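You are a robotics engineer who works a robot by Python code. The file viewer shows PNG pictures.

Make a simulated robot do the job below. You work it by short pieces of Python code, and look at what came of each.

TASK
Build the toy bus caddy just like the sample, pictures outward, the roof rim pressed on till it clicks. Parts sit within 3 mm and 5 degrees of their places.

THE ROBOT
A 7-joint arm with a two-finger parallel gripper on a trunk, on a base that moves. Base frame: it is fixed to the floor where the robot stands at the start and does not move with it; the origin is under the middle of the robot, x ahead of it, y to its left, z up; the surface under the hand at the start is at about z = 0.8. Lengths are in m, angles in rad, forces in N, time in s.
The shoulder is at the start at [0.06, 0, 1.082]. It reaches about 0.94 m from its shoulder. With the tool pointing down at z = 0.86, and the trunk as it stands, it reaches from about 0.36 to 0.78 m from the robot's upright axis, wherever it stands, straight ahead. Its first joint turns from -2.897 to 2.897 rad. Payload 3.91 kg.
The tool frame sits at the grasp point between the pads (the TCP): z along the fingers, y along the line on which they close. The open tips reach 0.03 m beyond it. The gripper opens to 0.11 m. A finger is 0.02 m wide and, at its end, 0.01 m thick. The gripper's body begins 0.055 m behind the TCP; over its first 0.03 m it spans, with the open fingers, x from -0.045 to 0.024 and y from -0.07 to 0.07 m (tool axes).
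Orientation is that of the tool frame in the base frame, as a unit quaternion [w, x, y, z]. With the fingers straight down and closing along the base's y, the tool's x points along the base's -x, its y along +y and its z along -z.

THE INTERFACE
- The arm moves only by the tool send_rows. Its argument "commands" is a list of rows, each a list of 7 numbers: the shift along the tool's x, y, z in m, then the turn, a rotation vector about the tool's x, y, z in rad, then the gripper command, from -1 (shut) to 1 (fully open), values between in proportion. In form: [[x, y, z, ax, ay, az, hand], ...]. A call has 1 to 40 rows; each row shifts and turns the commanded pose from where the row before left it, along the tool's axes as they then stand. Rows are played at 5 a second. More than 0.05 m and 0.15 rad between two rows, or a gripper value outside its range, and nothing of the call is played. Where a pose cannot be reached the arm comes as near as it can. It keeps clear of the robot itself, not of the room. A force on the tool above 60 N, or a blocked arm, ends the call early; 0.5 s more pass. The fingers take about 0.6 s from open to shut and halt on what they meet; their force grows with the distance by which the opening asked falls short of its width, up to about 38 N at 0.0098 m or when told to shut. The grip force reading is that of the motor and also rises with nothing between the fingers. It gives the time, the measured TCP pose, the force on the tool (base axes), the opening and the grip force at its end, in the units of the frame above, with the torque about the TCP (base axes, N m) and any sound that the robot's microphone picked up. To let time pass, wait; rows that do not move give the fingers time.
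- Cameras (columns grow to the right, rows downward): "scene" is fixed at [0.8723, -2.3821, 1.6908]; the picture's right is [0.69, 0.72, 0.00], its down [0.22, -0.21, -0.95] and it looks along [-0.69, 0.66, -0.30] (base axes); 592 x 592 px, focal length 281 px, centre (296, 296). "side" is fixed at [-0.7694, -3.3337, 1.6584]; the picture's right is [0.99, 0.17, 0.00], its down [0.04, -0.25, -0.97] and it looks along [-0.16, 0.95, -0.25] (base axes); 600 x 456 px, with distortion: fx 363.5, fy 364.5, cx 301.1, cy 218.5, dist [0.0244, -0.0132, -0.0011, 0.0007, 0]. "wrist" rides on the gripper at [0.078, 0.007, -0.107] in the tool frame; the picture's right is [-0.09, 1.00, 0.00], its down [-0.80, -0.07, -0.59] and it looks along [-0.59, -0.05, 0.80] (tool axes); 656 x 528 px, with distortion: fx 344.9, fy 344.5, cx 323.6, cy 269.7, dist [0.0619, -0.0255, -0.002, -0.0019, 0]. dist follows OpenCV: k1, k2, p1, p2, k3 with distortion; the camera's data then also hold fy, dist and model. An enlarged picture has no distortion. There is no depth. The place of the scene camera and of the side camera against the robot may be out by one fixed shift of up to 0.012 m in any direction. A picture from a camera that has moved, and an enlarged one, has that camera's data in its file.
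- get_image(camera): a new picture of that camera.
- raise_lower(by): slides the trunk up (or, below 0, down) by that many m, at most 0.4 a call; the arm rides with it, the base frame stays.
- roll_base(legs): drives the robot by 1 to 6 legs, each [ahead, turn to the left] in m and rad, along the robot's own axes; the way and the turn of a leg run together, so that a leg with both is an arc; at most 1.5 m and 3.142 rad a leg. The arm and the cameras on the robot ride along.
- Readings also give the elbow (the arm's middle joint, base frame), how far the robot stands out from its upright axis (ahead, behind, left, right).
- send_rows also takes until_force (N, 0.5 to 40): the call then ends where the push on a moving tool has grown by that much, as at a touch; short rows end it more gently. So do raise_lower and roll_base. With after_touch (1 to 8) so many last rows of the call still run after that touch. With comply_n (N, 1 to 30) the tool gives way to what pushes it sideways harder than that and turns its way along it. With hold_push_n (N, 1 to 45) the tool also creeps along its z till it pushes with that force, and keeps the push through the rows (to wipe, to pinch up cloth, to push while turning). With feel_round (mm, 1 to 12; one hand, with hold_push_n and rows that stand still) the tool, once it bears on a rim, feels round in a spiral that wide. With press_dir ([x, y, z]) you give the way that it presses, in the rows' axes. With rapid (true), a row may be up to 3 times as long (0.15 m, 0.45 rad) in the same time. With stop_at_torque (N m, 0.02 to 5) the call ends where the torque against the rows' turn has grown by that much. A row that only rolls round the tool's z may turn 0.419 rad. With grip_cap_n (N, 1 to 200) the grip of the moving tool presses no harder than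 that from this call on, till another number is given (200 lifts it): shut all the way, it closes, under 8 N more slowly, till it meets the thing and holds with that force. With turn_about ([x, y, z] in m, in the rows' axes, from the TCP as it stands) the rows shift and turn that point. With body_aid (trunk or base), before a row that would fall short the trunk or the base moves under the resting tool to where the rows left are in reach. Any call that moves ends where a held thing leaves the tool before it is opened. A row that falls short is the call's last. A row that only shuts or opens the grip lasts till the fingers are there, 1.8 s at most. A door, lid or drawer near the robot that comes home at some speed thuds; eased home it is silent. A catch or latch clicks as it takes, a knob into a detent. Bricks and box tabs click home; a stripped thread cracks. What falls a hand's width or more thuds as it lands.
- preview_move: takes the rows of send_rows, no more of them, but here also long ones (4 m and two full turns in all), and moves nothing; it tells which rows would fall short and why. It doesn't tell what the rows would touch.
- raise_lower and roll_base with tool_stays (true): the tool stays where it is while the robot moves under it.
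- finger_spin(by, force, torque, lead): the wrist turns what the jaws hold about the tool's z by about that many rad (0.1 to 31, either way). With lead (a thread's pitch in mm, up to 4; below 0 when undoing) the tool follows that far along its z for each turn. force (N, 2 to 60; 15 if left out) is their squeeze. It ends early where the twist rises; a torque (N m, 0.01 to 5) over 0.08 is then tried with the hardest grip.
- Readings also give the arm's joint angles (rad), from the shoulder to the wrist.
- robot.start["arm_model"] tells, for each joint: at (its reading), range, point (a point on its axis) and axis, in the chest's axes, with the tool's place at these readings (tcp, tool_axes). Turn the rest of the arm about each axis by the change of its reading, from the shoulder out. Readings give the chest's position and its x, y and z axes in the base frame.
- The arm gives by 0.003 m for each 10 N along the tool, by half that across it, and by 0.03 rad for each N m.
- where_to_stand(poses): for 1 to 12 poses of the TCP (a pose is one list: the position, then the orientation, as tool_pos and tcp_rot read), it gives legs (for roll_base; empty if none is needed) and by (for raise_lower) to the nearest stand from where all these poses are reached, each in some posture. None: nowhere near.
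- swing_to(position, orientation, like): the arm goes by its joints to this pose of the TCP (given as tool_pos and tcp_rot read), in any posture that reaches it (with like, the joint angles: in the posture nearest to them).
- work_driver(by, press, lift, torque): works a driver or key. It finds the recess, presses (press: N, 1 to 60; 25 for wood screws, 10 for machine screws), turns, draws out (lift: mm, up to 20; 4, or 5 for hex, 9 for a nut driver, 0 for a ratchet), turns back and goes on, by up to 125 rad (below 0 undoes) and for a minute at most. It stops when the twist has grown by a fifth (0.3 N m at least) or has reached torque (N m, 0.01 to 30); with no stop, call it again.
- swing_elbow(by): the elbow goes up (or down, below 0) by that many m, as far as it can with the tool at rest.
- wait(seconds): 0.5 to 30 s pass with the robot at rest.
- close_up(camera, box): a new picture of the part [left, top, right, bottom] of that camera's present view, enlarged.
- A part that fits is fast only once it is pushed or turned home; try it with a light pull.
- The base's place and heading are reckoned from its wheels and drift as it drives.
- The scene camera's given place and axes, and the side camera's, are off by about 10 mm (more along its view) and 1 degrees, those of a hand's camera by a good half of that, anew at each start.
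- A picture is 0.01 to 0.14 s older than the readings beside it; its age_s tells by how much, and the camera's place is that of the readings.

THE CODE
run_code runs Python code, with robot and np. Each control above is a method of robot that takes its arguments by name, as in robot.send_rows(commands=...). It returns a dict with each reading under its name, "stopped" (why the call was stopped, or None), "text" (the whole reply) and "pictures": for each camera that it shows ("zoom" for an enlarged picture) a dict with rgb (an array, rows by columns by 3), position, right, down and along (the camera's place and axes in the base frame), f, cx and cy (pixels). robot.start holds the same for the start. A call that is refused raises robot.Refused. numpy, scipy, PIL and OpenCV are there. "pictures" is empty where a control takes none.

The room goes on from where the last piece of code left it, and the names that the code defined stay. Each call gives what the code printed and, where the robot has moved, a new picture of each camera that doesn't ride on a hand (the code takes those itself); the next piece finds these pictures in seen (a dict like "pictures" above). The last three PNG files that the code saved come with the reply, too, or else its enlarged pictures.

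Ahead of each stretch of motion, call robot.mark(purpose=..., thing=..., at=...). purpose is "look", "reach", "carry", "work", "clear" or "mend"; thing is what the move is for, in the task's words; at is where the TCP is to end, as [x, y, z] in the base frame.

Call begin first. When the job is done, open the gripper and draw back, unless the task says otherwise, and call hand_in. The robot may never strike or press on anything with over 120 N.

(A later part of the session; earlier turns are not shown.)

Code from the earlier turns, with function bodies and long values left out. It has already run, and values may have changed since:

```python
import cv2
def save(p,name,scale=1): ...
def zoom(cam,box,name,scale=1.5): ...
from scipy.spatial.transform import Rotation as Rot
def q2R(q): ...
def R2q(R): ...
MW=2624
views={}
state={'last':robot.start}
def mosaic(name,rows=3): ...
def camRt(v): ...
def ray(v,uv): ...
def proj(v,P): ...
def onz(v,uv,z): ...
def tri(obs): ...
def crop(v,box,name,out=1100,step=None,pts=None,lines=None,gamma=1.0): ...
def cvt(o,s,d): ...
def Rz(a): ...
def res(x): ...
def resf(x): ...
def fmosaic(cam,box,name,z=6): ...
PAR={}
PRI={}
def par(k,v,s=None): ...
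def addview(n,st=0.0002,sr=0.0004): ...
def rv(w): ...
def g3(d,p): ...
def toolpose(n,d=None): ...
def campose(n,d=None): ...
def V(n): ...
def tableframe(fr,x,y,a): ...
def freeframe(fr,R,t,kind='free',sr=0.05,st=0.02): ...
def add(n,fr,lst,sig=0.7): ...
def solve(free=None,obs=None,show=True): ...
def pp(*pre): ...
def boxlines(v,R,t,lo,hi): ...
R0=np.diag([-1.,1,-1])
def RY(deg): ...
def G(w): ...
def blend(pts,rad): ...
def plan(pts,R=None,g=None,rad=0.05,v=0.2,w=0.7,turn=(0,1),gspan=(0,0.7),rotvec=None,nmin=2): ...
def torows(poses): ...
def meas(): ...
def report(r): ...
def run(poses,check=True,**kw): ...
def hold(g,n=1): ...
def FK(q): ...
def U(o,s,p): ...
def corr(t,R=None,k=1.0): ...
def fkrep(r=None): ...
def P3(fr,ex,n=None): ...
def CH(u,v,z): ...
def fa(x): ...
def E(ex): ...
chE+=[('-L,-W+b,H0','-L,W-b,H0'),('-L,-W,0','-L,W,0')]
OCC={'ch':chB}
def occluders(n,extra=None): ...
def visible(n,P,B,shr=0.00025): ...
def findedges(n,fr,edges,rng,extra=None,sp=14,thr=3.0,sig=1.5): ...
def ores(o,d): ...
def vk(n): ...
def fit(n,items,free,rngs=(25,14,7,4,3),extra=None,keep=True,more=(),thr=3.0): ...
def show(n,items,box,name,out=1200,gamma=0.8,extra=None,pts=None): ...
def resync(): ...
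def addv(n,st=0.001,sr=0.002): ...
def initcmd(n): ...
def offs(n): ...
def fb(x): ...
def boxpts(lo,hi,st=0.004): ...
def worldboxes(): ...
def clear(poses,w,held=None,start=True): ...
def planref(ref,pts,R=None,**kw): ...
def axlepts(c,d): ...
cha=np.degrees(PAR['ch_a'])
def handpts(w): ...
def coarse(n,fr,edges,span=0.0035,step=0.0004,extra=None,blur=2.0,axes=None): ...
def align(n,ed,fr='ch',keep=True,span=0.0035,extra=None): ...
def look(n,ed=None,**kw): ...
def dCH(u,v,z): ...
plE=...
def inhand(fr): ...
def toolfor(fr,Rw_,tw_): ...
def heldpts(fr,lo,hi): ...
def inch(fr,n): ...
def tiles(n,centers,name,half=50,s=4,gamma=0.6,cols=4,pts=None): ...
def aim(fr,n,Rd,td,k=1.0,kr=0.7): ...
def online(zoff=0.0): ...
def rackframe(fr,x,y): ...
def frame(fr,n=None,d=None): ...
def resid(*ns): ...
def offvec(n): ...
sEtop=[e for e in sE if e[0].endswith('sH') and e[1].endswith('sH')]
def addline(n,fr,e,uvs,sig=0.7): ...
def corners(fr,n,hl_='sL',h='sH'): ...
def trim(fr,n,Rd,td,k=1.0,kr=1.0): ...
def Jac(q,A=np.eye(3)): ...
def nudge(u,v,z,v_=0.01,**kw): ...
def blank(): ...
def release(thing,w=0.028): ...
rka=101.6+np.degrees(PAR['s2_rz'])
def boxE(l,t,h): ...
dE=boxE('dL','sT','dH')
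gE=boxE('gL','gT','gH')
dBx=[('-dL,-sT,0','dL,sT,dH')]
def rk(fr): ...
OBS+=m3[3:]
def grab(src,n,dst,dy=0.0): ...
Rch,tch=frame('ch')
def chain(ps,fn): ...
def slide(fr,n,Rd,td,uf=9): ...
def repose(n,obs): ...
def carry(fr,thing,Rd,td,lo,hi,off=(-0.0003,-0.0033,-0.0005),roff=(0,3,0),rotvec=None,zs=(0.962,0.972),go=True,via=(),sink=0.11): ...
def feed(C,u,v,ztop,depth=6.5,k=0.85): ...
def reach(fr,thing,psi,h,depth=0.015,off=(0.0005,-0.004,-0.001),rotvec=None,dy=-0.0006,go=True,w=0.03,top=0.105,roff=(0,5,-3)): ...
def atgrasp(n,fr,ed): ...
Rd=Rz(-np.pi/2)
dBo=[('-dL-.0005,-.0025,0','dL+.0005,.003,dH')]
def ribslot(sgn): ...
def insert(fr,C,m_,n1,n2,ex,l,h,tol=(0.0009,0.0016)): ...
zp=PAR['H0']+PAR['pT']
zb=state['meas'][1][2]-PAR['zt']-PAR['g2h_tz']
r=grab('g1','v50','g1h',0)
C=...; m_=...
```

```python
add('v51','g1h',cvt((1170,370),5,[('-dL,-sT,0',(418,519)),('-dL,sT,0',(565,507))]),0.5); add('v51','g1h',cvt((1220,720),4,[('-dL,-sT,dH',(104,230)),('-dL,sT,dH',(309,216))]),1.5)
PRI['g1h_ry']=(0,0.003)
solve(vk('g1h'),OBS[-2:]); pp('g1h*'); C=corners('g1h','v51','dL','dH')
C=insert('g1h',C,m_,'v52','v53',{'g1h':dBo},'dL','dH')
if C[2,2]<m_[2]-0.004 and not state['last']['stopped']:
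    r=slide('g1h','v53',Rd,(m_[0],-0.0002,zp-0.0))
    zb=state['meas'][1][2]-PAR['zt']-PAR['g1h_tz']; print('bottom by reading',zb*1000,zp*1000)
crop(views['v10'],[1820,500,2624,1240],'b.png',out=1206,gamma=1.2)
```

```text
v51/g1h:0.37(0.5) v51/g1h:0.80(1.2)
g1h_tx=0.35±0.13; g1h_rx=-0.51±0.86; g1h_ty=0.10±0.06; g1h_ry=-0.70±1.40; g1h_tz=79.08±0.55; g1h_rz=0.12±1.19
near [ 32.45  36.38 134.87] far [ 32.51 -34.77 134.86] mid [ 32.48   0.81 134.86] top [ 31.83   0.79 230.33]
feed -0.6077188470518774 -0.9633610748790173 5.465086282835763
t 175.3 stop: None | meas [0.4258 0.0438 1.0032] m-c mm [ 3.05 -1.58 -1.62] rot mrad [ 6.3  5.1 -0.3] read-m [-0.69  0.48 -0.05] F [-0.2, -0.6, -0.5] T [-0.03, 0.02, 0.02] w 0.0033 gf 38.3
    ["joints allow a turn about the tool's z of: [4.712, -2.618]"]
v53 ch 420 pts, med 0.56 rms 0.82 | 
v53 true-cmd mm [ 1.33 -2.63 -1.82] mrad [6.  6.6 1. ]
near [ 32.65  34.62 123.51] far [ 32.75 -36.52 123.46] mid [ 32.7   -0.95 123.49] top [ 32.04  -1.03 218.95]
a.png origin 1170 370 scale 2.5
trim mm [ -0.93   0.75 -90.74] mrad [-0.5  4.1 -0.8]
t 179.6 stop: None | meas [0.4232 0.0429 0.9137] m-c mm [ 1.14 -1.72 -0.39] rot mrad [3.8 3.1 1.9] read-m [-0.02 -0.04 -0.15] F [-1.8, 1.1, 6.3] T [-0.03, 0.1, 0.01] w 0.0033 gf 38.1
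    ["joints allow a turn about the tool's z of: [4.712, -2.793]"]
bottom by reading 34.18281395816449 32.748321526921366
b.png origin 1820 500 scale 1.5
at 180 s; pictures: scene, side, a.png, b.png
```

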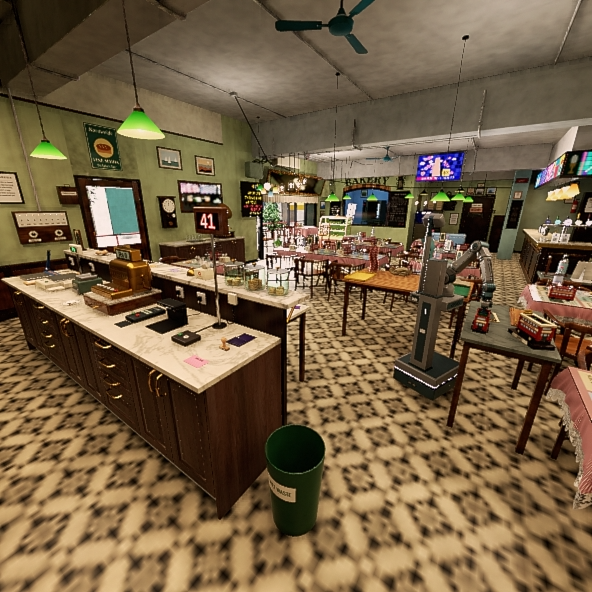

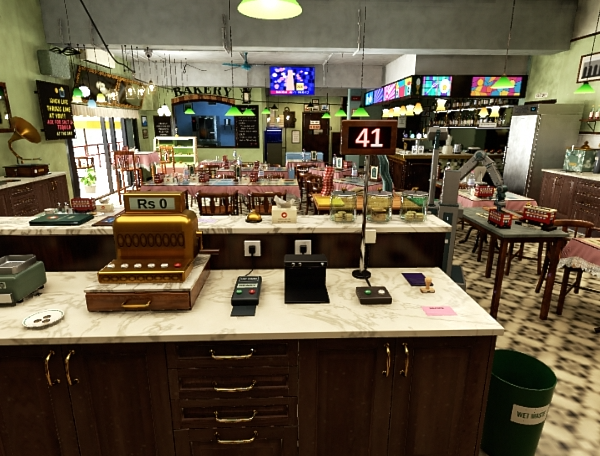

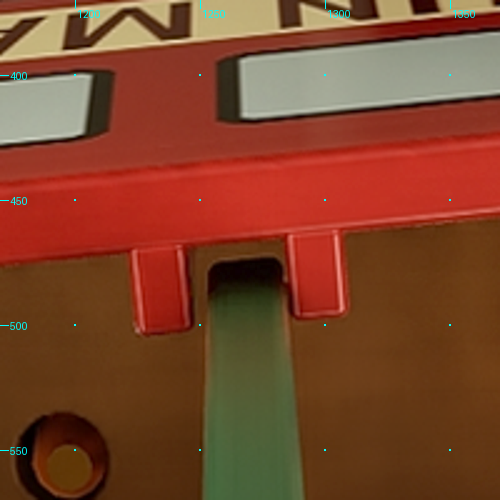

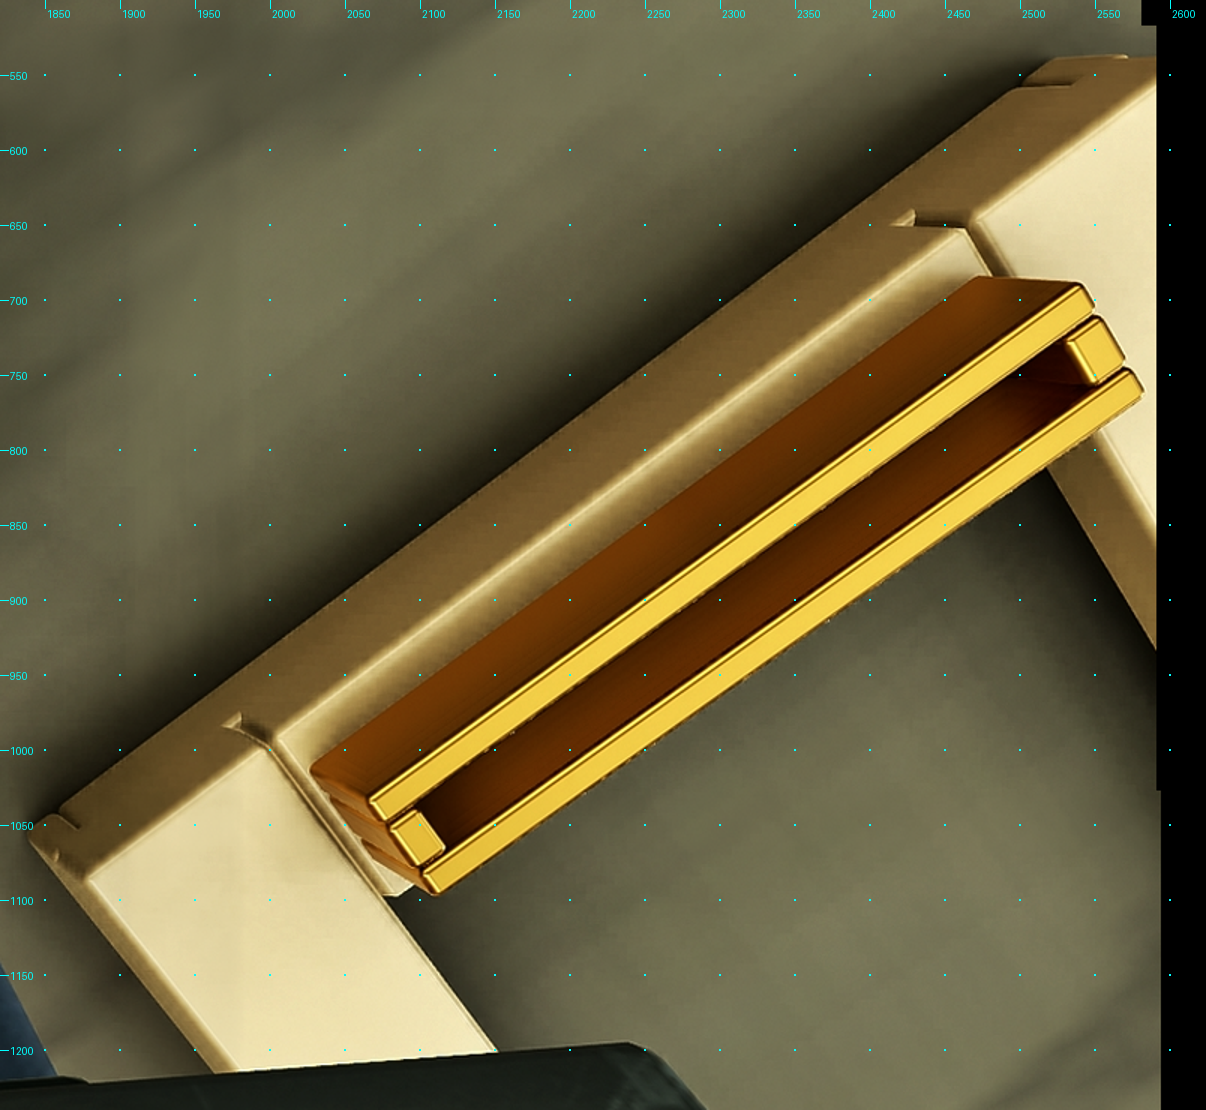

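```python
freeframe('g1c',Rch@Rd,CH(m_[0],0,zp),'free',sr=[.01,.005,.005],st=[.001,.001,.001]); OCC['g1c']=dBx
r=release('second green divider')
look('v54',span=0.005,keep=False)
fit('v54',[('s1c',sEtop),('s2c',sEtop),('g2c',dE[:4]),('g1c',dE[:4])],vk('s1c')+vk('s2c')+vk('g2c')+vk('g1c'),rngs=(12,6,3),keep=False)
for fr in('g1c','g2c'): corners(fr,'v54','dL','dH')
ribslot(1); ribslot(-1)
show('v54',[('ch',chE),('g1c',dE[:4]),('s1c',sEtop),('s2c',sEtop),('g2c',dE[:4])],[300,250,2300,1350],'a.png',out=1250)
rimE=[(f'-rL,{s}rW,rH',f'rL,{s}rW,rH') for s in'+-']+[(f'{s}rL,-rW,rH',f'{s}rL,rW,rH') for s in'+-']+[(f'-rL+rw,{s}(rW-rw),rH',f'rL-rw,{s}(rW-rw),rH') for s in'+-']+[(f'{s}(rL-rw),-rW+rw,rH',f'{s}(rL-rw),rW-rw,rH') for s in'+-']
holE=[(f'hu{s}hw,-hl,hh',f'hu{s}hw,hl,hh') for s in'+-']+[(f'hu-hw,{s}hl,hh',f'hu+hw,{s}hl,hh') for s in'+-']+[(f'hu{s}hs,-hsl,hh',f'hu{s}hs,hsl,hh') for s in'+-']+[(f'hu-hs,{s}hsl,hh',f'hu+hs,{s}hsl,hh') for s in'+-']
rimB=[(f'-rL,{s}(rW-rw),.006',f'rL,{s}rW,rH') for s in'+-']+[(f'{s}(rL-rw),-rW,.006',f'{s}rL,rW,rH') for s in'+-']+[(f'-rL,{s}(rW-.003),0',f'rL,{s}rW,rH') for s in'+-']+[(f'{s}(rL-.003),-rW,0',f'{s}rL,rW,rH') for s in'+-']+[('hu-hw,-hl,.01','hu+hw,hl,hh')]
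OCC['rim']=rimB
rc_=frame('rim')[1]; ra=np.degrees(PAR['rim_a'])-360; print(rc_,ra)
off=np.array([0.001,-0.003,-0.002]); t_=state['cmd'][1]; Rr_=rv(-np.array([0,4,-2])*1e-3)@RY(ra)
ps=plan([(t_[0],t_[1],1.008),(rc_[0]-off[0],rc_[1]-off[1],1.0),rc_+[0,0,0.125]-off],Rr_,1.0,rad=[0.04,0.07],v=0.18,turn=(0.2,0.9),gspan=(0.25,0.8))
clear(ps,0.028)
robot.mark(purpose='reach',thing='roof rim',at=list(map(float,rc_+[0,0,0.031])))
r=run(ps)
mosaic('v55'); align('v55',rimE+holE,'rim',span=0.005); pp('v55*')
show('v55',[('rim',rimE+holE),('sg',gE)],[600,0,2624,1400],'b.png',out=1518)
```

```text
t 180.6 stop: None | meas [0.4232 0.0429 0.9136] m-c mm [ 1.08 -1.76 -0.49] rot mrad [3.5 1.9 1.8] read-m [ 0.04 -0.1  -0.04] F [0.8, 0.0, -0.6] T [0.01, 0.0, 0.01] w 0.0282 gf 0.0
    ['mean force: [0.17, 0.02, 0.32]', "joints allow a turn about the tool's z of: [4.712, -2.793]"]
v54 ch 310 pts, med 0.76 rms 0.95 | 
v54 true-cmd mm [ 0.39 -3.55 -0.34] mrad [5.7 4.5 1.3]
v54 s1c 115 pts, med 0.41 rms 0.81 | v54 g2c 34 pts, med 0.38 rms 0.42 | v54 g1c 30 pts, med 0.72 rms 1.11 | 
near [32.13 39.43 42.34] far [ 31.62 -31.71  42.7 ] mid [31.88  3.86 42.52] top [ 31.56   4.34 137.99]
near [-31.92  35.4   31.87] far [-31.88 -35.74  32.  ] mid [-31.9   -0.17  31.93] top [-33.52   0.   127.39]
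rib grooves [ 31.3729  36.2913 129.7644] [ 31.9757 -36.4163 129.2249]
rib grooves [-32.5292  36.6746 129.8273] [-31.9276 -36.3981 129.2249]
a.png origin 300 250 scale 0.625
[0.4242 0.3251 0.8005] -70.07582425161036
fing/s2c: min 22.7 at row 0.0 of 17 [22, 22, 22, 23, 33, 48, 49, 48, 51, 63, 80, 101, 123, 147, 170, 191, 201, 203]
fing/s1c: min 22.4 at row 0.0 of 17 [22, 22, 22, 22, 34, 51, 56, 56, 63, 78, 96, 115, 136, 158, 181, 202, 211, 213]
fing/g1c: min 9.1 at row 2.7 of 17 [9, 9, 9, 9, 16, 36, 49, 66, 86, 108, 131, 155, 179, 204, 229, 251, 262, 264]
preview: every row is in reach
t 184.3 stop: None | meas [0.4256 0.3242 0.926 ] m-c mm [ 2.39 -3.91 -1.53] rot mrad [-4.5  8.  -1.2] read-m [ 0.49  0.54 -0.26] F [0.4, 0.5, -0.5] T [0.04, 0.0, 0.0] w 0.1098 gf 0.0
    ["joints allow a turn about the tool's z of: [2.793, -5.411]"]
v55 rim 194 pts, med 0.81 rms 1.47 | 
v55 true-cmd mm [ 2.12 -4.3  -1.77] mrad [-4.3 10.  -1.3]
v55_tx=-0.27±0.16; v55_rx=0.14±0.91; v55_ty=-0.39±0.20; v55_ry=1.96±1.18; v55_tz=-0.25±0.15; v55_rz=-0.09±0.42
b.png origin 600 0 scale 0.75
at 184 s; pictures: scene, side, a.png, b.png
```

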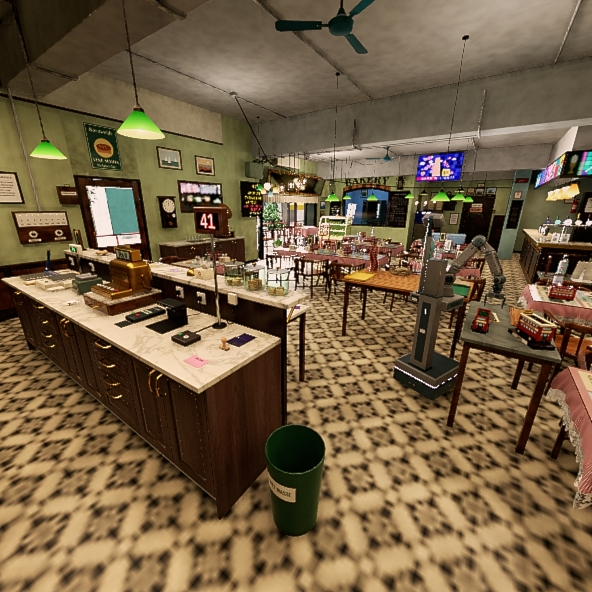

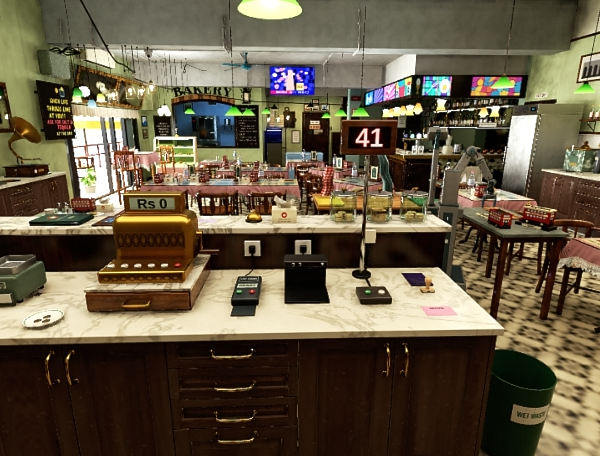

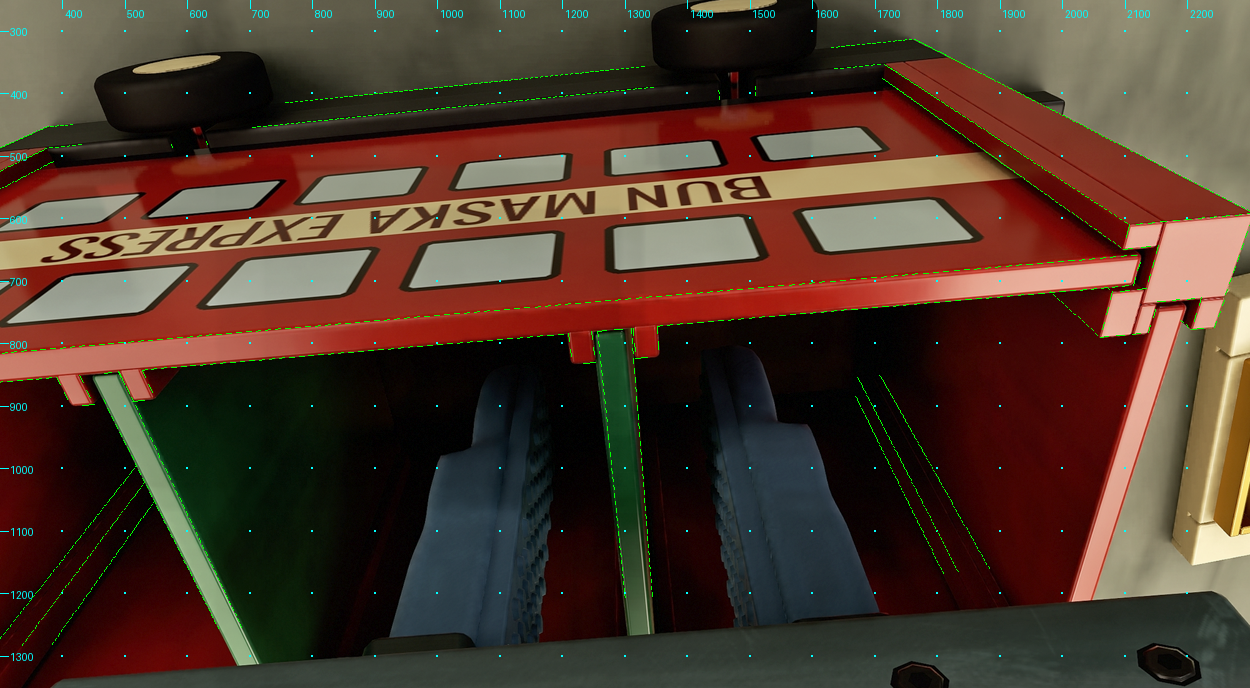

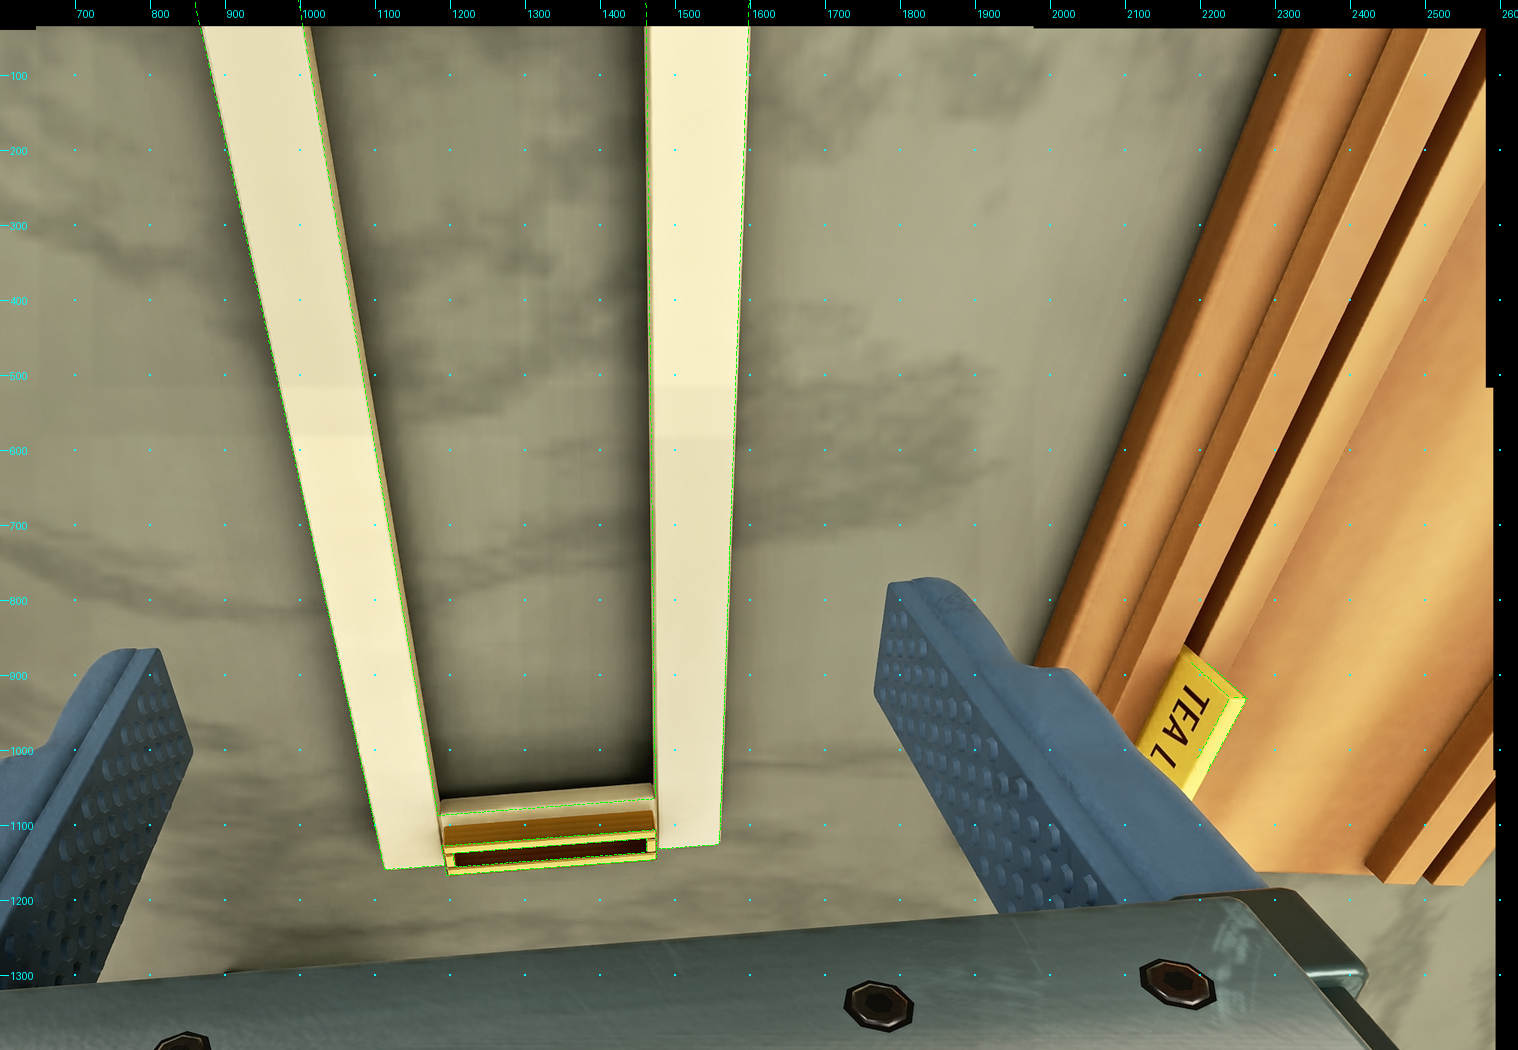

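```python
freeframe('g1c',Rch@Rd,CH(0.0316,0,zp),'free',sr=[.01,.005,.005],st=[.001,.001,.001])
fmosaic('scene',[465,300,505,340],'sc55'); show('sc55',[('g1c',dE[:1]),('g2c',dE[:1])],[60,60,330,270],'b.png',out=1080)
rimEo=rimE[:4]
fit('v55',[('rim',rimEo+holE),('sg',gE)],vk('v55'),rngs=(4,3)); offs('v55')
Rn,tn=toolpose('v55'); Rc,tc=state['cmd']; Rrim,trim_=frame('rim')
tgt=trim_+[0,0,0.0306]; Rq=rv(0.6*Rot.from_matrix(RY(ra)@Rn.T).as_rotvec())@Rc
d=tgt-tn; d[2]+=0.0002; print(d*1000)
ps=plan([tc+d+[0,0,0.012]],Rq,v=0.12); ps=chain(ps,lambda:plan([tc+d],v=0.03))
r=run(ps,check=False); fkrep()
mosaic('v56'); addv('v56',0.001,0.0015)
def ortho(n,c,half,res=0.00025,z=None):
    v=V(n); g=np.arange(-half,half,res); X,Y=np.meshgrid(g,g); P=np.stack([X.ravel()+c[0],Y.ravel()+c[1],np.full(X.size,PAR['zt'] if z is None else z)],1)
    q=proj(v,P)-0.5; ok=visible(n,P,occluders(n),shr=-0.006)&(q[:,0]>60)&(q[:,0]<MW-60)&(q[:,1]>50)&(q[:,1]<1300)
    im=cv2.remap(cv2.GaussianBlur(v['rgb'].astype(np.float32).mean(2),(0,0),1),q[:,0].reshape(X.shape).astype(np.float32),q[:,1].reshape(X.shape).astype(np.float32),cv2.INTER_LINEAR)
    im=np.log(im+5); return cv2.GaussianBlur(im,(0,0),2)-cv2.GaussianBlur(im,(0,0),10),ok.reshape(X.shape),g
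def texmatch(n0,n1,c,half=0.15,ps_=36,sr=16,minc=0.75):
    a,oa,g=ortho(n0,c,half); b,ob,_=ortho(n1,c,half); res=g[1]-g[0]; L_=[]; v=V(n1); ds=[]
    for i in range(ps_+sr,len(g)-ps_-sr,30):
        for j in range(ps_+sr,len(g)-ps_-sr,30):
            if not(oa[i-ps_:i+ps_,j-ps_:j+ps_].all() and ob[i-ps_:i+ps_,j-ps_:j+ps_].all()): continue
            T=a[i-ps_:i+ps_,j-ps_:j+ps_]
            if T.std()<0.012: continue
            m=cv2.matchTemplate(b[i-ps_-sr:i+ps_+sr,j-ps_-sr:j+ps_+sr],T,cv2.TM_CCOEFF_NORMED); y,x=np.unravel_index(m.argmax(),m.shape)
            if m.max()<minc or not(0<y<2*sr and 0<x<2*sr): continue
            dx=x-sr+0.5*(m[y,x-1]-m[y,x+1])/(m[y,x-1]-2*m[y,x]+m[y,x+1]); dy=y-sr+0.5*(m[y-1,x]-m[y+1,x])/(m[y-1,x]-2*m[y,x]+m[y+1,x])
            P=np.array([g[j]+c[0],g[i]+c[1],PAR['zt']]); ds.append([dx*res*1000,dy*res*1000])
            L_.append((f'{P[0]},{P[1]},zt',proj(v,P+[dx*res,dy*res,0])[0]))
    print(len(L_),'patches, shift',np.median(ds,0),np.std(ds,0)); add(n1,'w',L_,2.5); return OBS.pop()
for it in range(2):
    o=texmatch('v55','v56',trim_); solve(vk('v56'),[o]); fit('v56',[('rim',rimEo)],vk('v56'),rngs=(8,4),more=[o],keep=False)
offs('v56'); Rt_,tt_=toolpose('v56'); print('tips in rim frame',Rrim.T@(tt_+Rt_@[0,0,.03]-trim_)*1000, Rot.from_matrix(Rrim.T@Rt_@R0).as_rotvec()*1000)
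show('v56',[('rim',rimE+holE),('sg',gE)],[400,0,2624,1400],'a.png',out=1112)
```

```text
b.png origin 60 60 scale 4.0
v55 rim 131 pts, med 0.4 rms 0.6 | v55 sg 22 pts, med 0.29 rms 0.85 | 
v55 true-cmd mm [ 1.61 -3.91 -1.93] mrad [-7.   8.3  0.2]
[ -0.6086   0.9104 -94.2728]
t 186.7 stop: None | meas [0.4227 0.3254 0.8323] m-c mm [ 0.13 -3.53 -0.89] rot mrad [-3.2  2.2  0.6] read-m [ 2.06  0.65 -1.82] F [-0.8, 0.3, 1.1] T [0.01, 0.0, -0.02] w 0.1098 gf 0.1
    ["joints allow a turn about the tool's z of: [2.793, -5.411]"]
FK-c [-0.07 -2.69 -2.31] [-1.4  3.9  1.8] read-c [ 2.19 -2.88 -2.71] [-2.   2.6  2.6] chest [0.0376, 0.2292, 1.0826] q [1.033, 0.661, -0.318, 2.264, 0.698, 0.307, 0.67]
63 patches, shift [0.1407 0.0132] [0.37   0.3967]
v56/w:3.89(21.9)
v56 rim 28 pts, med 0.29 rms 1.16 | 
63 patches, shift [0.0381 0.0073] [0.3511 0.3587]
v56/w:3.91(22.0)
v56 rim 28 pts, med 0.31 rms 1.16 | 
v56 true-cmd mm [ 0.16 -3.47 -0.84] mrad [-4.2  3.8  1.9]
tips in rim frame [-0.8793 -1.1291  1.8903] [ 2.5939 -1.0208  2.5085]
a.png origin 400 0 scale 0.5
at 187 s; pictures: scene, side, b.png, a.png
```

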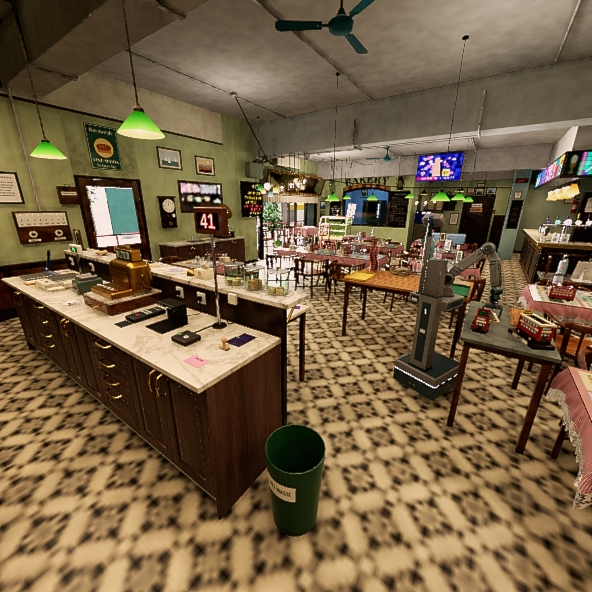

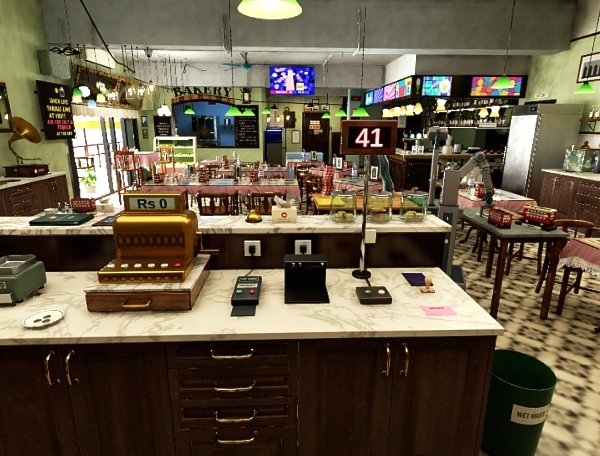

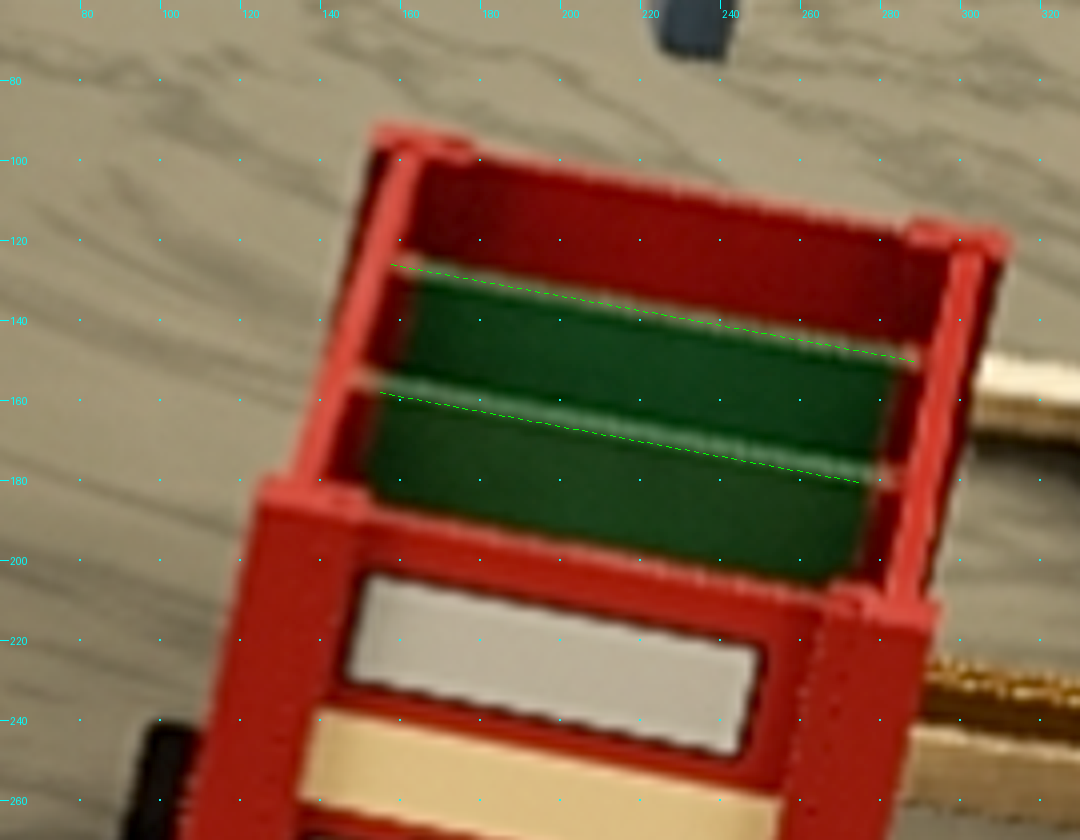

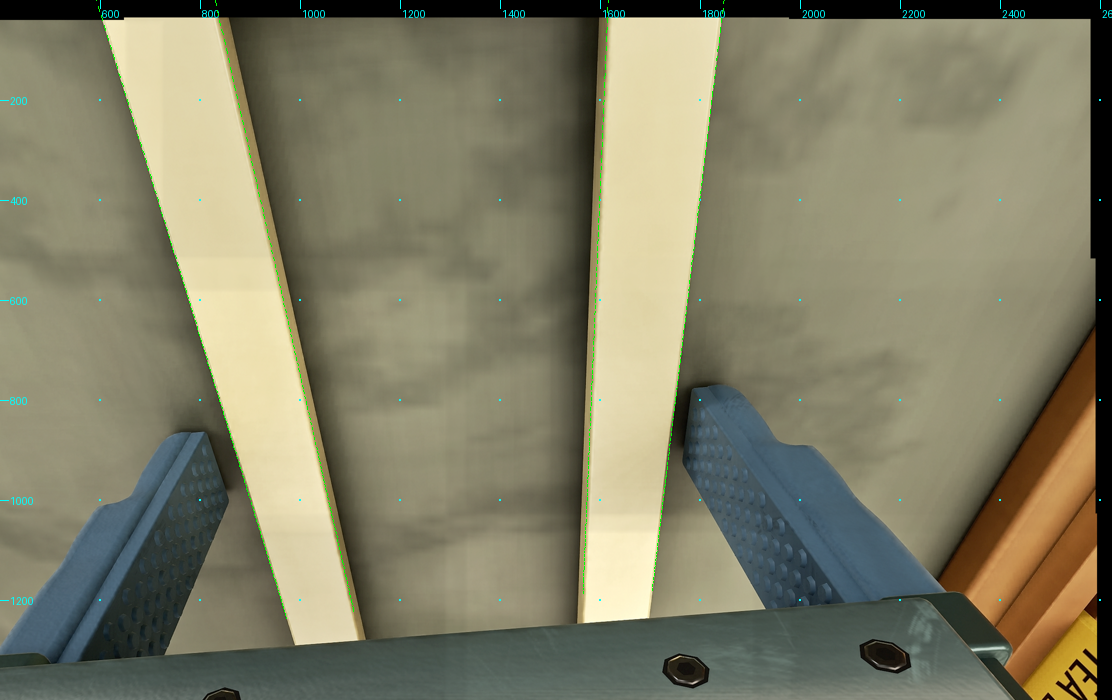

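```python
r=run(hold(-1),check=False)
mosaic('v57'); addv('v57',0.001,0.0015)
o=texmatch('v55','v57',trim_); solve(vk('v57'),[o]); o2=texmatch('v56','v57',trim_); solve(vk('v57'),[o,o2]); offs('v57')
Rt_,tt_=toolpose('v57'); Rh=Rt_.T@Rrim; th=Rt_.T@(trim_-tt_); print(th*1000,Rot.from_matrix(Rh@R0).as_rotvec()*1000); w_=Rot.from_matrix(Rh@R0).as_rotvec(); w_[2]=0; th[1]=0
freeframe('rimh',rv(w_)@R0,th,'held',sr=[.002,.0015,.003],st=[.0003,.0005,.0004]); OCC.pop('rim')
fit('v57',[('rimh',rimEo)],vk('rimh'),rngs=(8,4,3),keep=False); pp('rimh*')
if 0.09<r['grip_width']<0.098:
    ps=carry('rimh','roof rim',np.eye(3),(0,0,PAR['H1']+0.005),(-.1086,-.0477,0),(.1086,.0477,.021),off=(0.0008,-0.0028,-0.0015),roff=(0,4,-0.5),sink=0.011,rotvec=[0,0,np.radians(cha-ra)],zs=(0.955,0.968),go=False)
blank()
```

```text
t 187.7 stop: None | meas [0.4229 0.3253 0.8323] m-c mm [ 0.28 -3.65 -0.92] rot mrad [-2.4  0.7  0.5] read-m [ 2.21  0.77 -1.79] F [0.0, 0.6, 1.1] T [-0.17, -0.13, 0.0] w 0.0951 gf 38.0
    ['mean force: [-0.32, -0.15, 1.03]', "joints allow a turn about the tool's z of: [2.793, -5.411]"]
72 patches, shift [-0.0088  0.021 ] [0.3986 0.4565]
v57/w:3.91(20.3)
77 patches, shift [-0.0244 -0.0266] [0.2813 0.425 ]
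v57/w:3.91(20.0) v57/w:3.68(25.6)
v57 true-cmd mm [ 0.58 -3.6  -0.83] mrad [-3.3  3.9  1.2]
[-0.6405  0.772  31.897 ] [2.7964 0.1028 1.8755]
v57 rimh 24 pts, med 0.04 rms 0.07 | 
rimh_tx=-0.64±0.30; rimh_rx=0.01±2.00; rimh_ty=-0.04±0.03; rimh_ry=-0.16±1.18; rimh_tz=31.80±0.08; rimh_rz=1.35±0.67
fing/s2c: min 26.5 at row 34.0 of 34 [206, 206, 206, 206, 206, 204, 196, 186, 175, 164, 152, 141, 130, 120, 110, 99, 87, 76, 66, 56, 48, 42, 38, 37, 37, 37, 38, 40, 37, 32, 32, 30, 28, 26, 26]
fing/s1c: min 25.9 at row 34.0 of 34 [219, 219, 219, 219, 219, 217, 211, 203, 193, 182, 172, 162, 150, 138, 126, 115, 105, 96, 88, 81, 73, 64, 57, 52, 51, 51, 48, 44, 36, 32, 31, 29, 27, 26, 25]
fing/g2c: min 26.5 at row 34.0 of 34 [330, 330, 330, 331, 331, 329, 322, 312, 300, 288, 277, 265, 254, 244, 233, 222, 209, 197, 184, 173, 161, 150, 139, 129, 119, 108, 87, 59, 39, 33, 32, 30, 28, 26, 26]
fing/g1c: min 20.5 at row 34.0 of 34 [267, 267, 267, 267, 267, 264, 257, 247, 236, 224, 212, 201, 190, 180, 169, 157, 145, 133, 121, 110, 99, 88, 78, 69, 60, 52, 41, 39, 33, 28, 27, 25, 22, 21, 20]
fing/table: min 2.6 at row 0.0 of 34 [2, 5, 17, 43, 79, 114, 138, 148, 154, 157, 158, 158, 159, 159, 160, 160, 161, 161, 162, 162, 163, 163, 164, 164, 165, 165, 166, 167, 158, 150, 149, 147, 142, 139, 138]
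held/ch: min 6.3 at row 34.0 of 34 [57, 57, 57, 61, 72, 88, 81, 77, 76, 77, 80, 82, 79, 73, 65, 51, 34, 29, 29, 29, 30, 30, 31, 31, 32, 33, 33, 34, 25, 18, 17, 14, 10, 7, 6]
held/s2c: min 8.0 at row 34.0 of 34 [104, 104, 104, 104, 104, 98, 92, 88, 87, 87, 90, 93, 89, 83, 75, 65, 55, 44, 36, 32, 32, 32, 33, 33, 34, 34, 35, 36, 27, 20, 19, 16, 11, 9, 8]
held/s1c: min 7.2 at row 34.0 of 34 [120, 120, 120, 120, 120, 120, 123, 127, 134, 139, 135, 127, 114, 99, 80, 61, 43, 31, 30, 30, 31, 31, 32, 32, 33, 33, 34, 35, 26, 19, 18, 15, 11, 8, 7]
held/bkc: min 8.0 at row 34.0 of 34 [295, 295, 295, 295, 295, 290, 282, 276, 270, 267, 265, 266, 267, 269, 262, 247, 222, 197, 174, 153, 134, 117, 103, 91, 82, 74, 58, 38, 27, 19, 19, 16, 11, 8, 7]
held/ftc: min 7.9 at row 34.0 of 34 [97, 97, 97, 97, 97, 92, 86, 84, 84, 85, 90, 90, 86, 78, 69, 55, 39, 30, 30, 31, 31, 32, 33, 33, 34, 34, 35, 36, 27, 19, 18, 16, 11, 8, 7]
held/g2c: min 9.7 at row 34.0 of 34 [228, 228, 228, 228, 229, 224, 217, 211, 206, 203, 203, 203, 206, 205, 198, 182, 158, 133, 110, 90, 73, 58, 47, 40, 37, 36, 37, 38, 28, 21, 20, 17, 13, 10, 9]
held/g1c: min 8.8 at row 34.0 of 34 [165, 164, 164, 164, 164, 159, 152, 147, 144, 143, 143, 145, 147, 142, 134, 118, 96, 73, 52, 37, 33, 33, 33, 34, 34, 35, 36, 37, 27, 20, 19, 16, 12, 9, 8]
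held/table: min 0.5 at row 0.0 of 34 [0, 2, 15, 41, 77, 112, 135, 146, 152, 155, 156, 156, 157, 157, 157, 158, 158, 159, 159, 160, 160, 161, 161, 162, 163, 163, 164, 165, 156, 148, 147, 145, 140, 137, 136]
34 every row is in reach
at 188 s; pictures: scene, side, a.png
```

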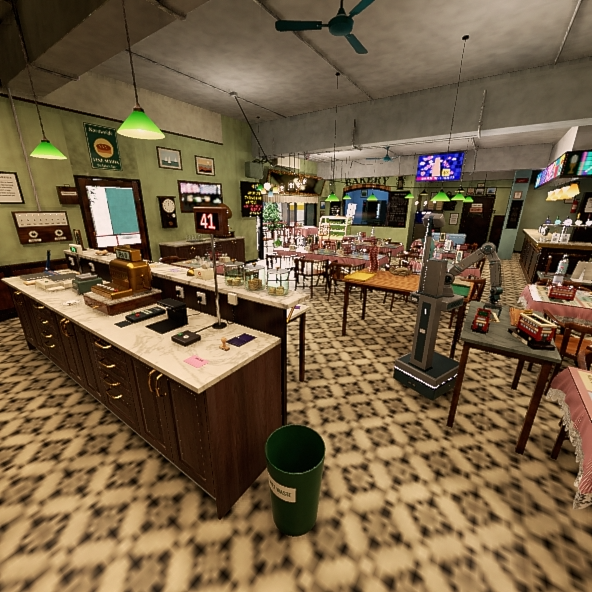

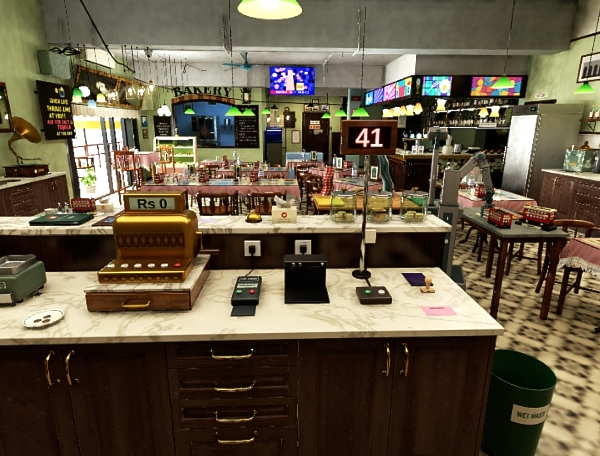

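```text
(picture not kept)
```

```python
robot.mark(purpose='carry',thing='roof rim',at=list(map(float,ps[-1][1]-[0,0,0.011])))
r=run(ps,check=False); fkrep()
if r['stopped']: resync()
mosaic('v58'); addv('v58',0.001,0.001)
fit('v58',[('rimh',rimEo)],vk('rimh'),rngs=(8,4,3),keep=False); pp('rimh*')
show('v58',[('ch',chE),('plc',plE[:4]),('g1c',dE[:4]),('s1c',sEtop),('s2c',sEtop),('g2c',dE[:4]),('rimh',rimE)],[500,0,2100,1330],'a.png',out=1400,extra={'rimh':rimB},gamma=0.6,pts=proj(V('v58'),P3('ch',['p,0,H0+ph'])))
zoom('side',[484,198,520,226],'b.png',1.5)
```

```text
t 195.0 stop: None | meas [0.4292 0.0115 0.9674] m-c mm [ 1.58 -1.56 -2.03] rot mrad [-0.9  7.3 -0.4] read-m [0.85 0.87 0.27] F [0.4, -0.5, -0.3] T [-0.01, 0.01, 0.02] w 0.0951 gf 37.3
    ["joints allow a turn about the tool's z of: [6.283, -1.047]"]
FK-c [ 2.24 -2.19 -2.36] [-0.8  7.2 -1.9] read-c [ 2.43 -0.69 -1.76] [-0.2  9.7 -2.1] chest [0.0377, 0.2292, 1.0826] q [1.881, 0.483, -0.194, 1.918, 0.124, 0.756, -2.487]
v58 rimh 24 pts, med 0.07 rms 0.43 | 
rimh_tx=-0.64±0.30; rimh_rx=0.01±2.00; rimh_ty=-0.05±0.04; rimh_ry=0.30±1.19; rimh_tz=31.83±0.08; rimh_rz=1.62±0.68
a.png origin 500 0 scale 0.875
at 195 s; pictures: scene, side, a.png, b.png
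```

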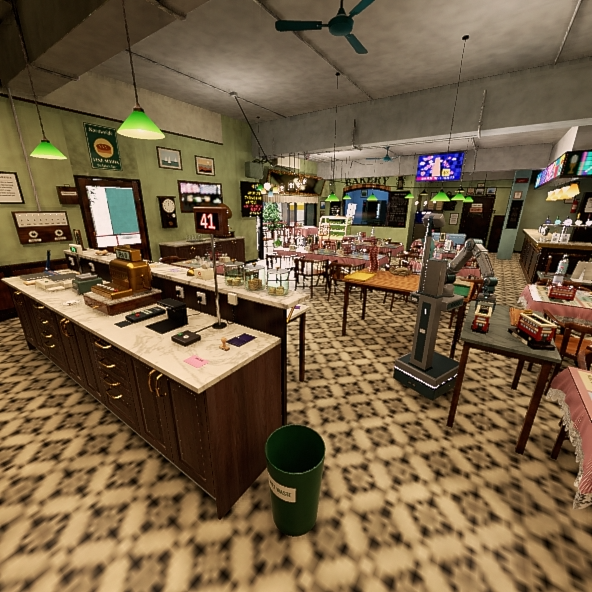

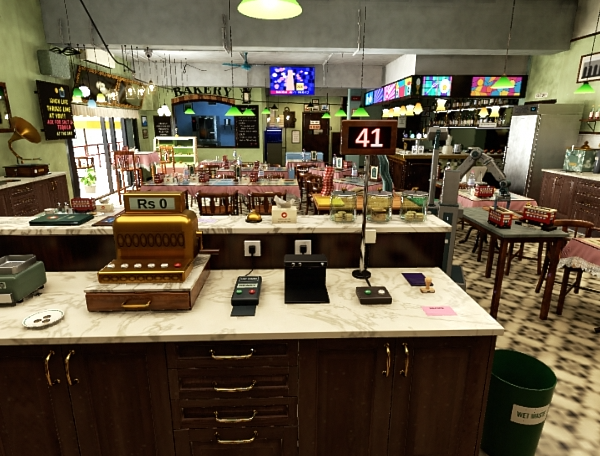

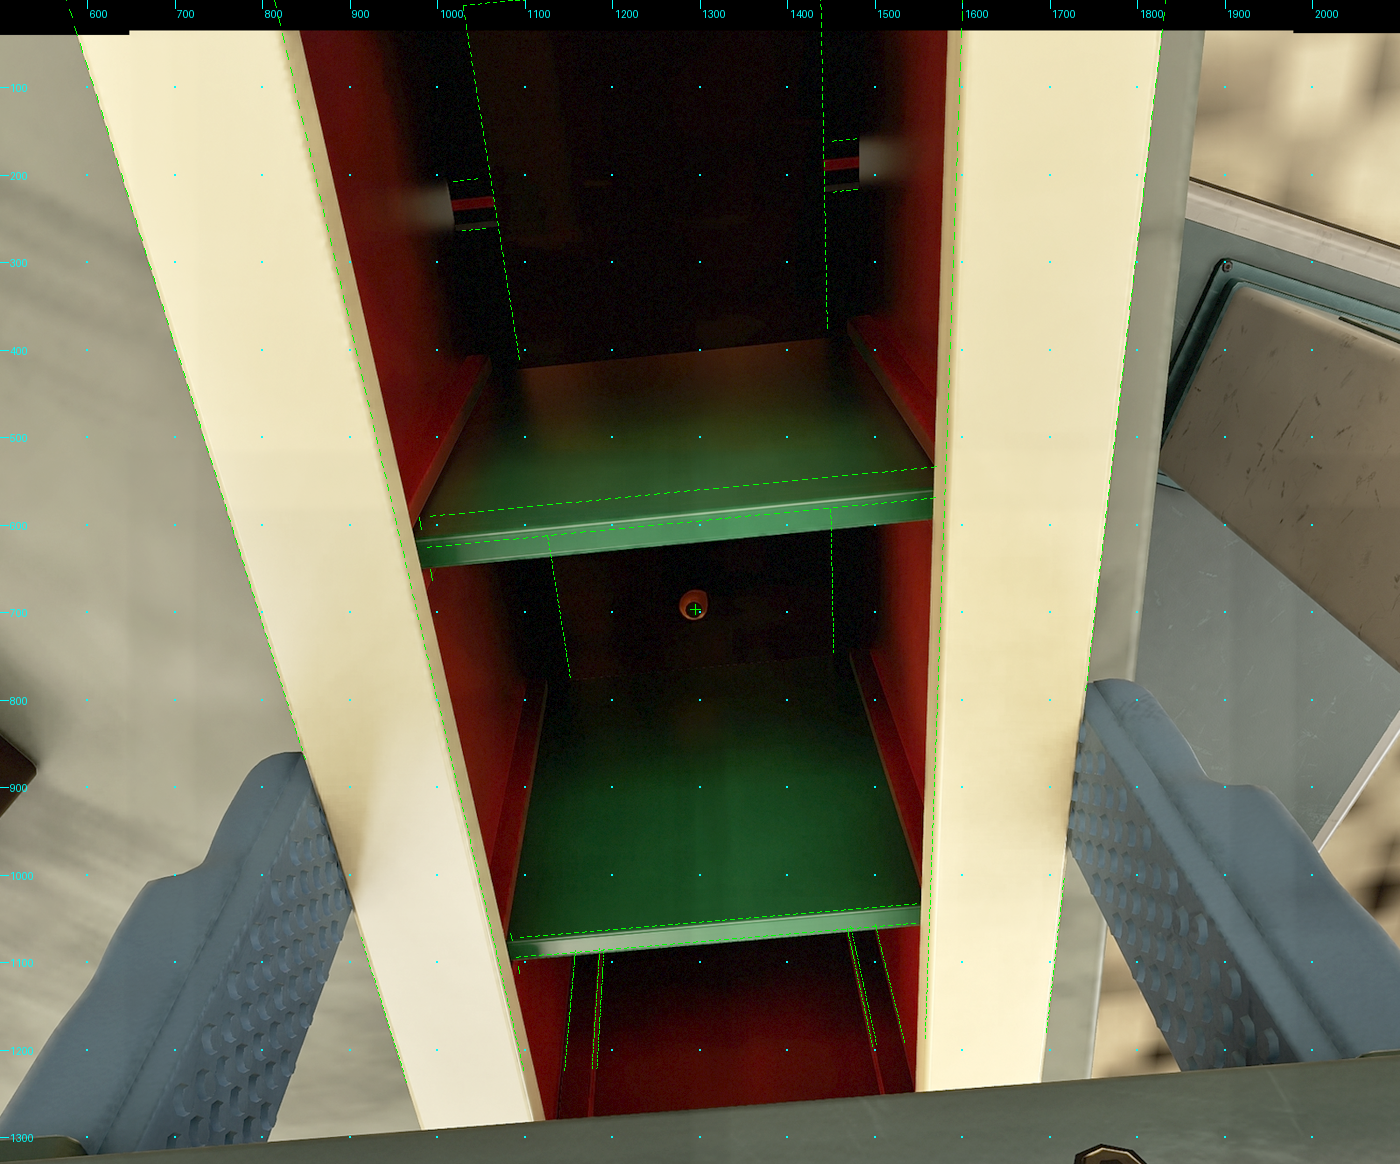

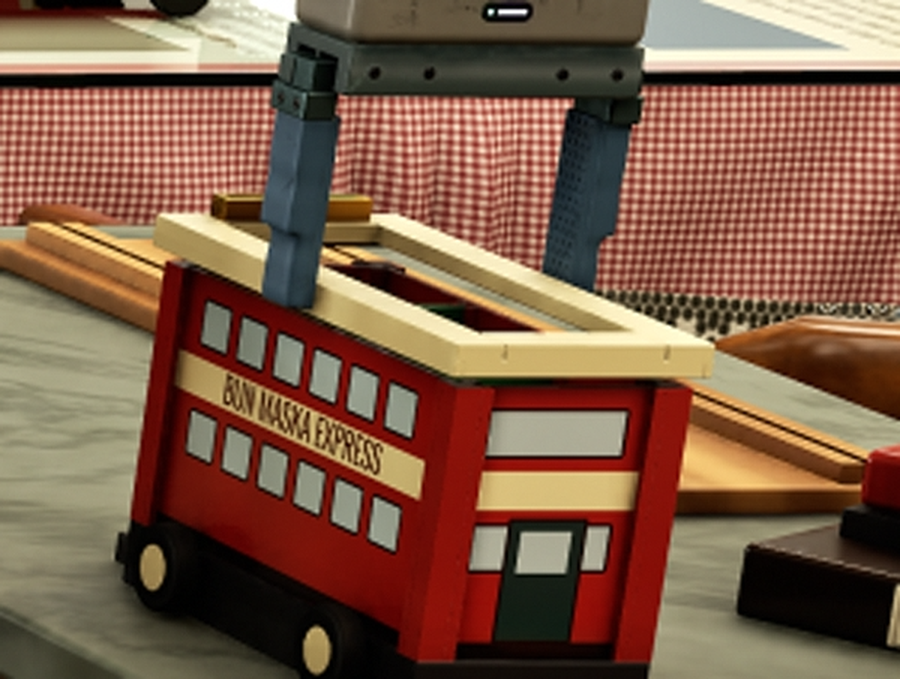

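```python
import inspect
print(inch('rimh','v58'))
print(state)
```

```text
(array([[ 1.    ,  0.0002,  0.0007],
       [-0.0002,  1.    , -0.0034],
       [-0.0008,  0.0034,  1.    ]]), array([ 0.0011, -0.0009,  0.1351]))
{'last': {'stopped': None, 'text': "t: 195.0\ntool_pos: [0.4301, 0.0124, 0.9677]\ntcp_rot: [0.003, 0.769, -0.64, -0.003]\ncontact_force: [0.4, -0.5, -0.3]\ntorque: [-0.01, 0.01, 0.02]\ngrip_width: 0.0951\ngripper_force: 37.3\njoint angles: [1.881, 0.483, -0.194, 1.918, 0.124, 0.756, -2.487]\nelbow: [0.2319, 0.1855, 1.4024]\njoints allow a turn about the tool's z of: [6.283, -1.047]\ntrunk travel left (down, up): [-0.529, 0.081]\nrobot x, y, heading: [0.0377, 0.2265, 1.412]\nstands out: [0.25, 0.257, 0.258, 0.485]\nchest position: [0.0377, 0.2292, 1.0826]\nchest axes: [[0.1594, 0.9872, 0.0001], [-0.9872, 0.1594, 0.0001], [0.0001, -0.0001, 1.0]]", 't': 195.0, 'tool_pos': [0.4301, 0.0124, 0.9677], 'tcp_rot': [0.003, 0.769, -0.64, -0.003], 'contact_force': [0.4, -0.5, -0.3], 'torque': [-0.01, 0.01, 0.02], 'grip_width': 0.0951, 'gripper_force': 37.3, 'joint angles': [1.881, 0.483, -0.194, 1.918, 0.124, 0.756, -2.487], 'elbow': [0.2319, 0.1855, 1.4024], "joints allow a turn about the tool's z of": [6.283, -1.047], 'trunk travel left (down, up)': [-0.529, 0.081], 'robot x, y, heading': [0.0377, 0.2265, 1.412], 'stands out': [0.25, 0.257, 0.258, 0.485], 'chest position': [0.0377, 0.2292, 1.0826], 'chest axes': [[0.1594, 0.9872, 0.0001], [-0.9872, 0.1594, 0.0001], [0.0001, -0.0001, 1.0]], 'pictures': {}}, 'cmd': (array([[ 0.1836, -0.983 ,  0.0013],
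       [-0.983 , -0.1836, -0.0006],
       [ 0.0008, -0.0011, -1.    ]]), array([0.4277, 0.0131, 0.9695])), 'g': -1.0, 'meas': (array([[ 0.1832, -0.9831, -0.0061],
       [-0.9831, -0.1832, -0.0015],
       [ 0.0003,  0.0062, -1.    ]]), array([0.4292, 0.0115, 0.9674]))}
at 195 s; pictures: none, as the robot has not moved
```

```python
r=robot.get_image(camera='wrist')
from PIL import Image
Image.fromarray(r['pictures']['wrist']['rgb']).resize((1312,1056),Image.LANCZOS).save('w.png')
```

```text
at 195 s; pictures: w.png
```

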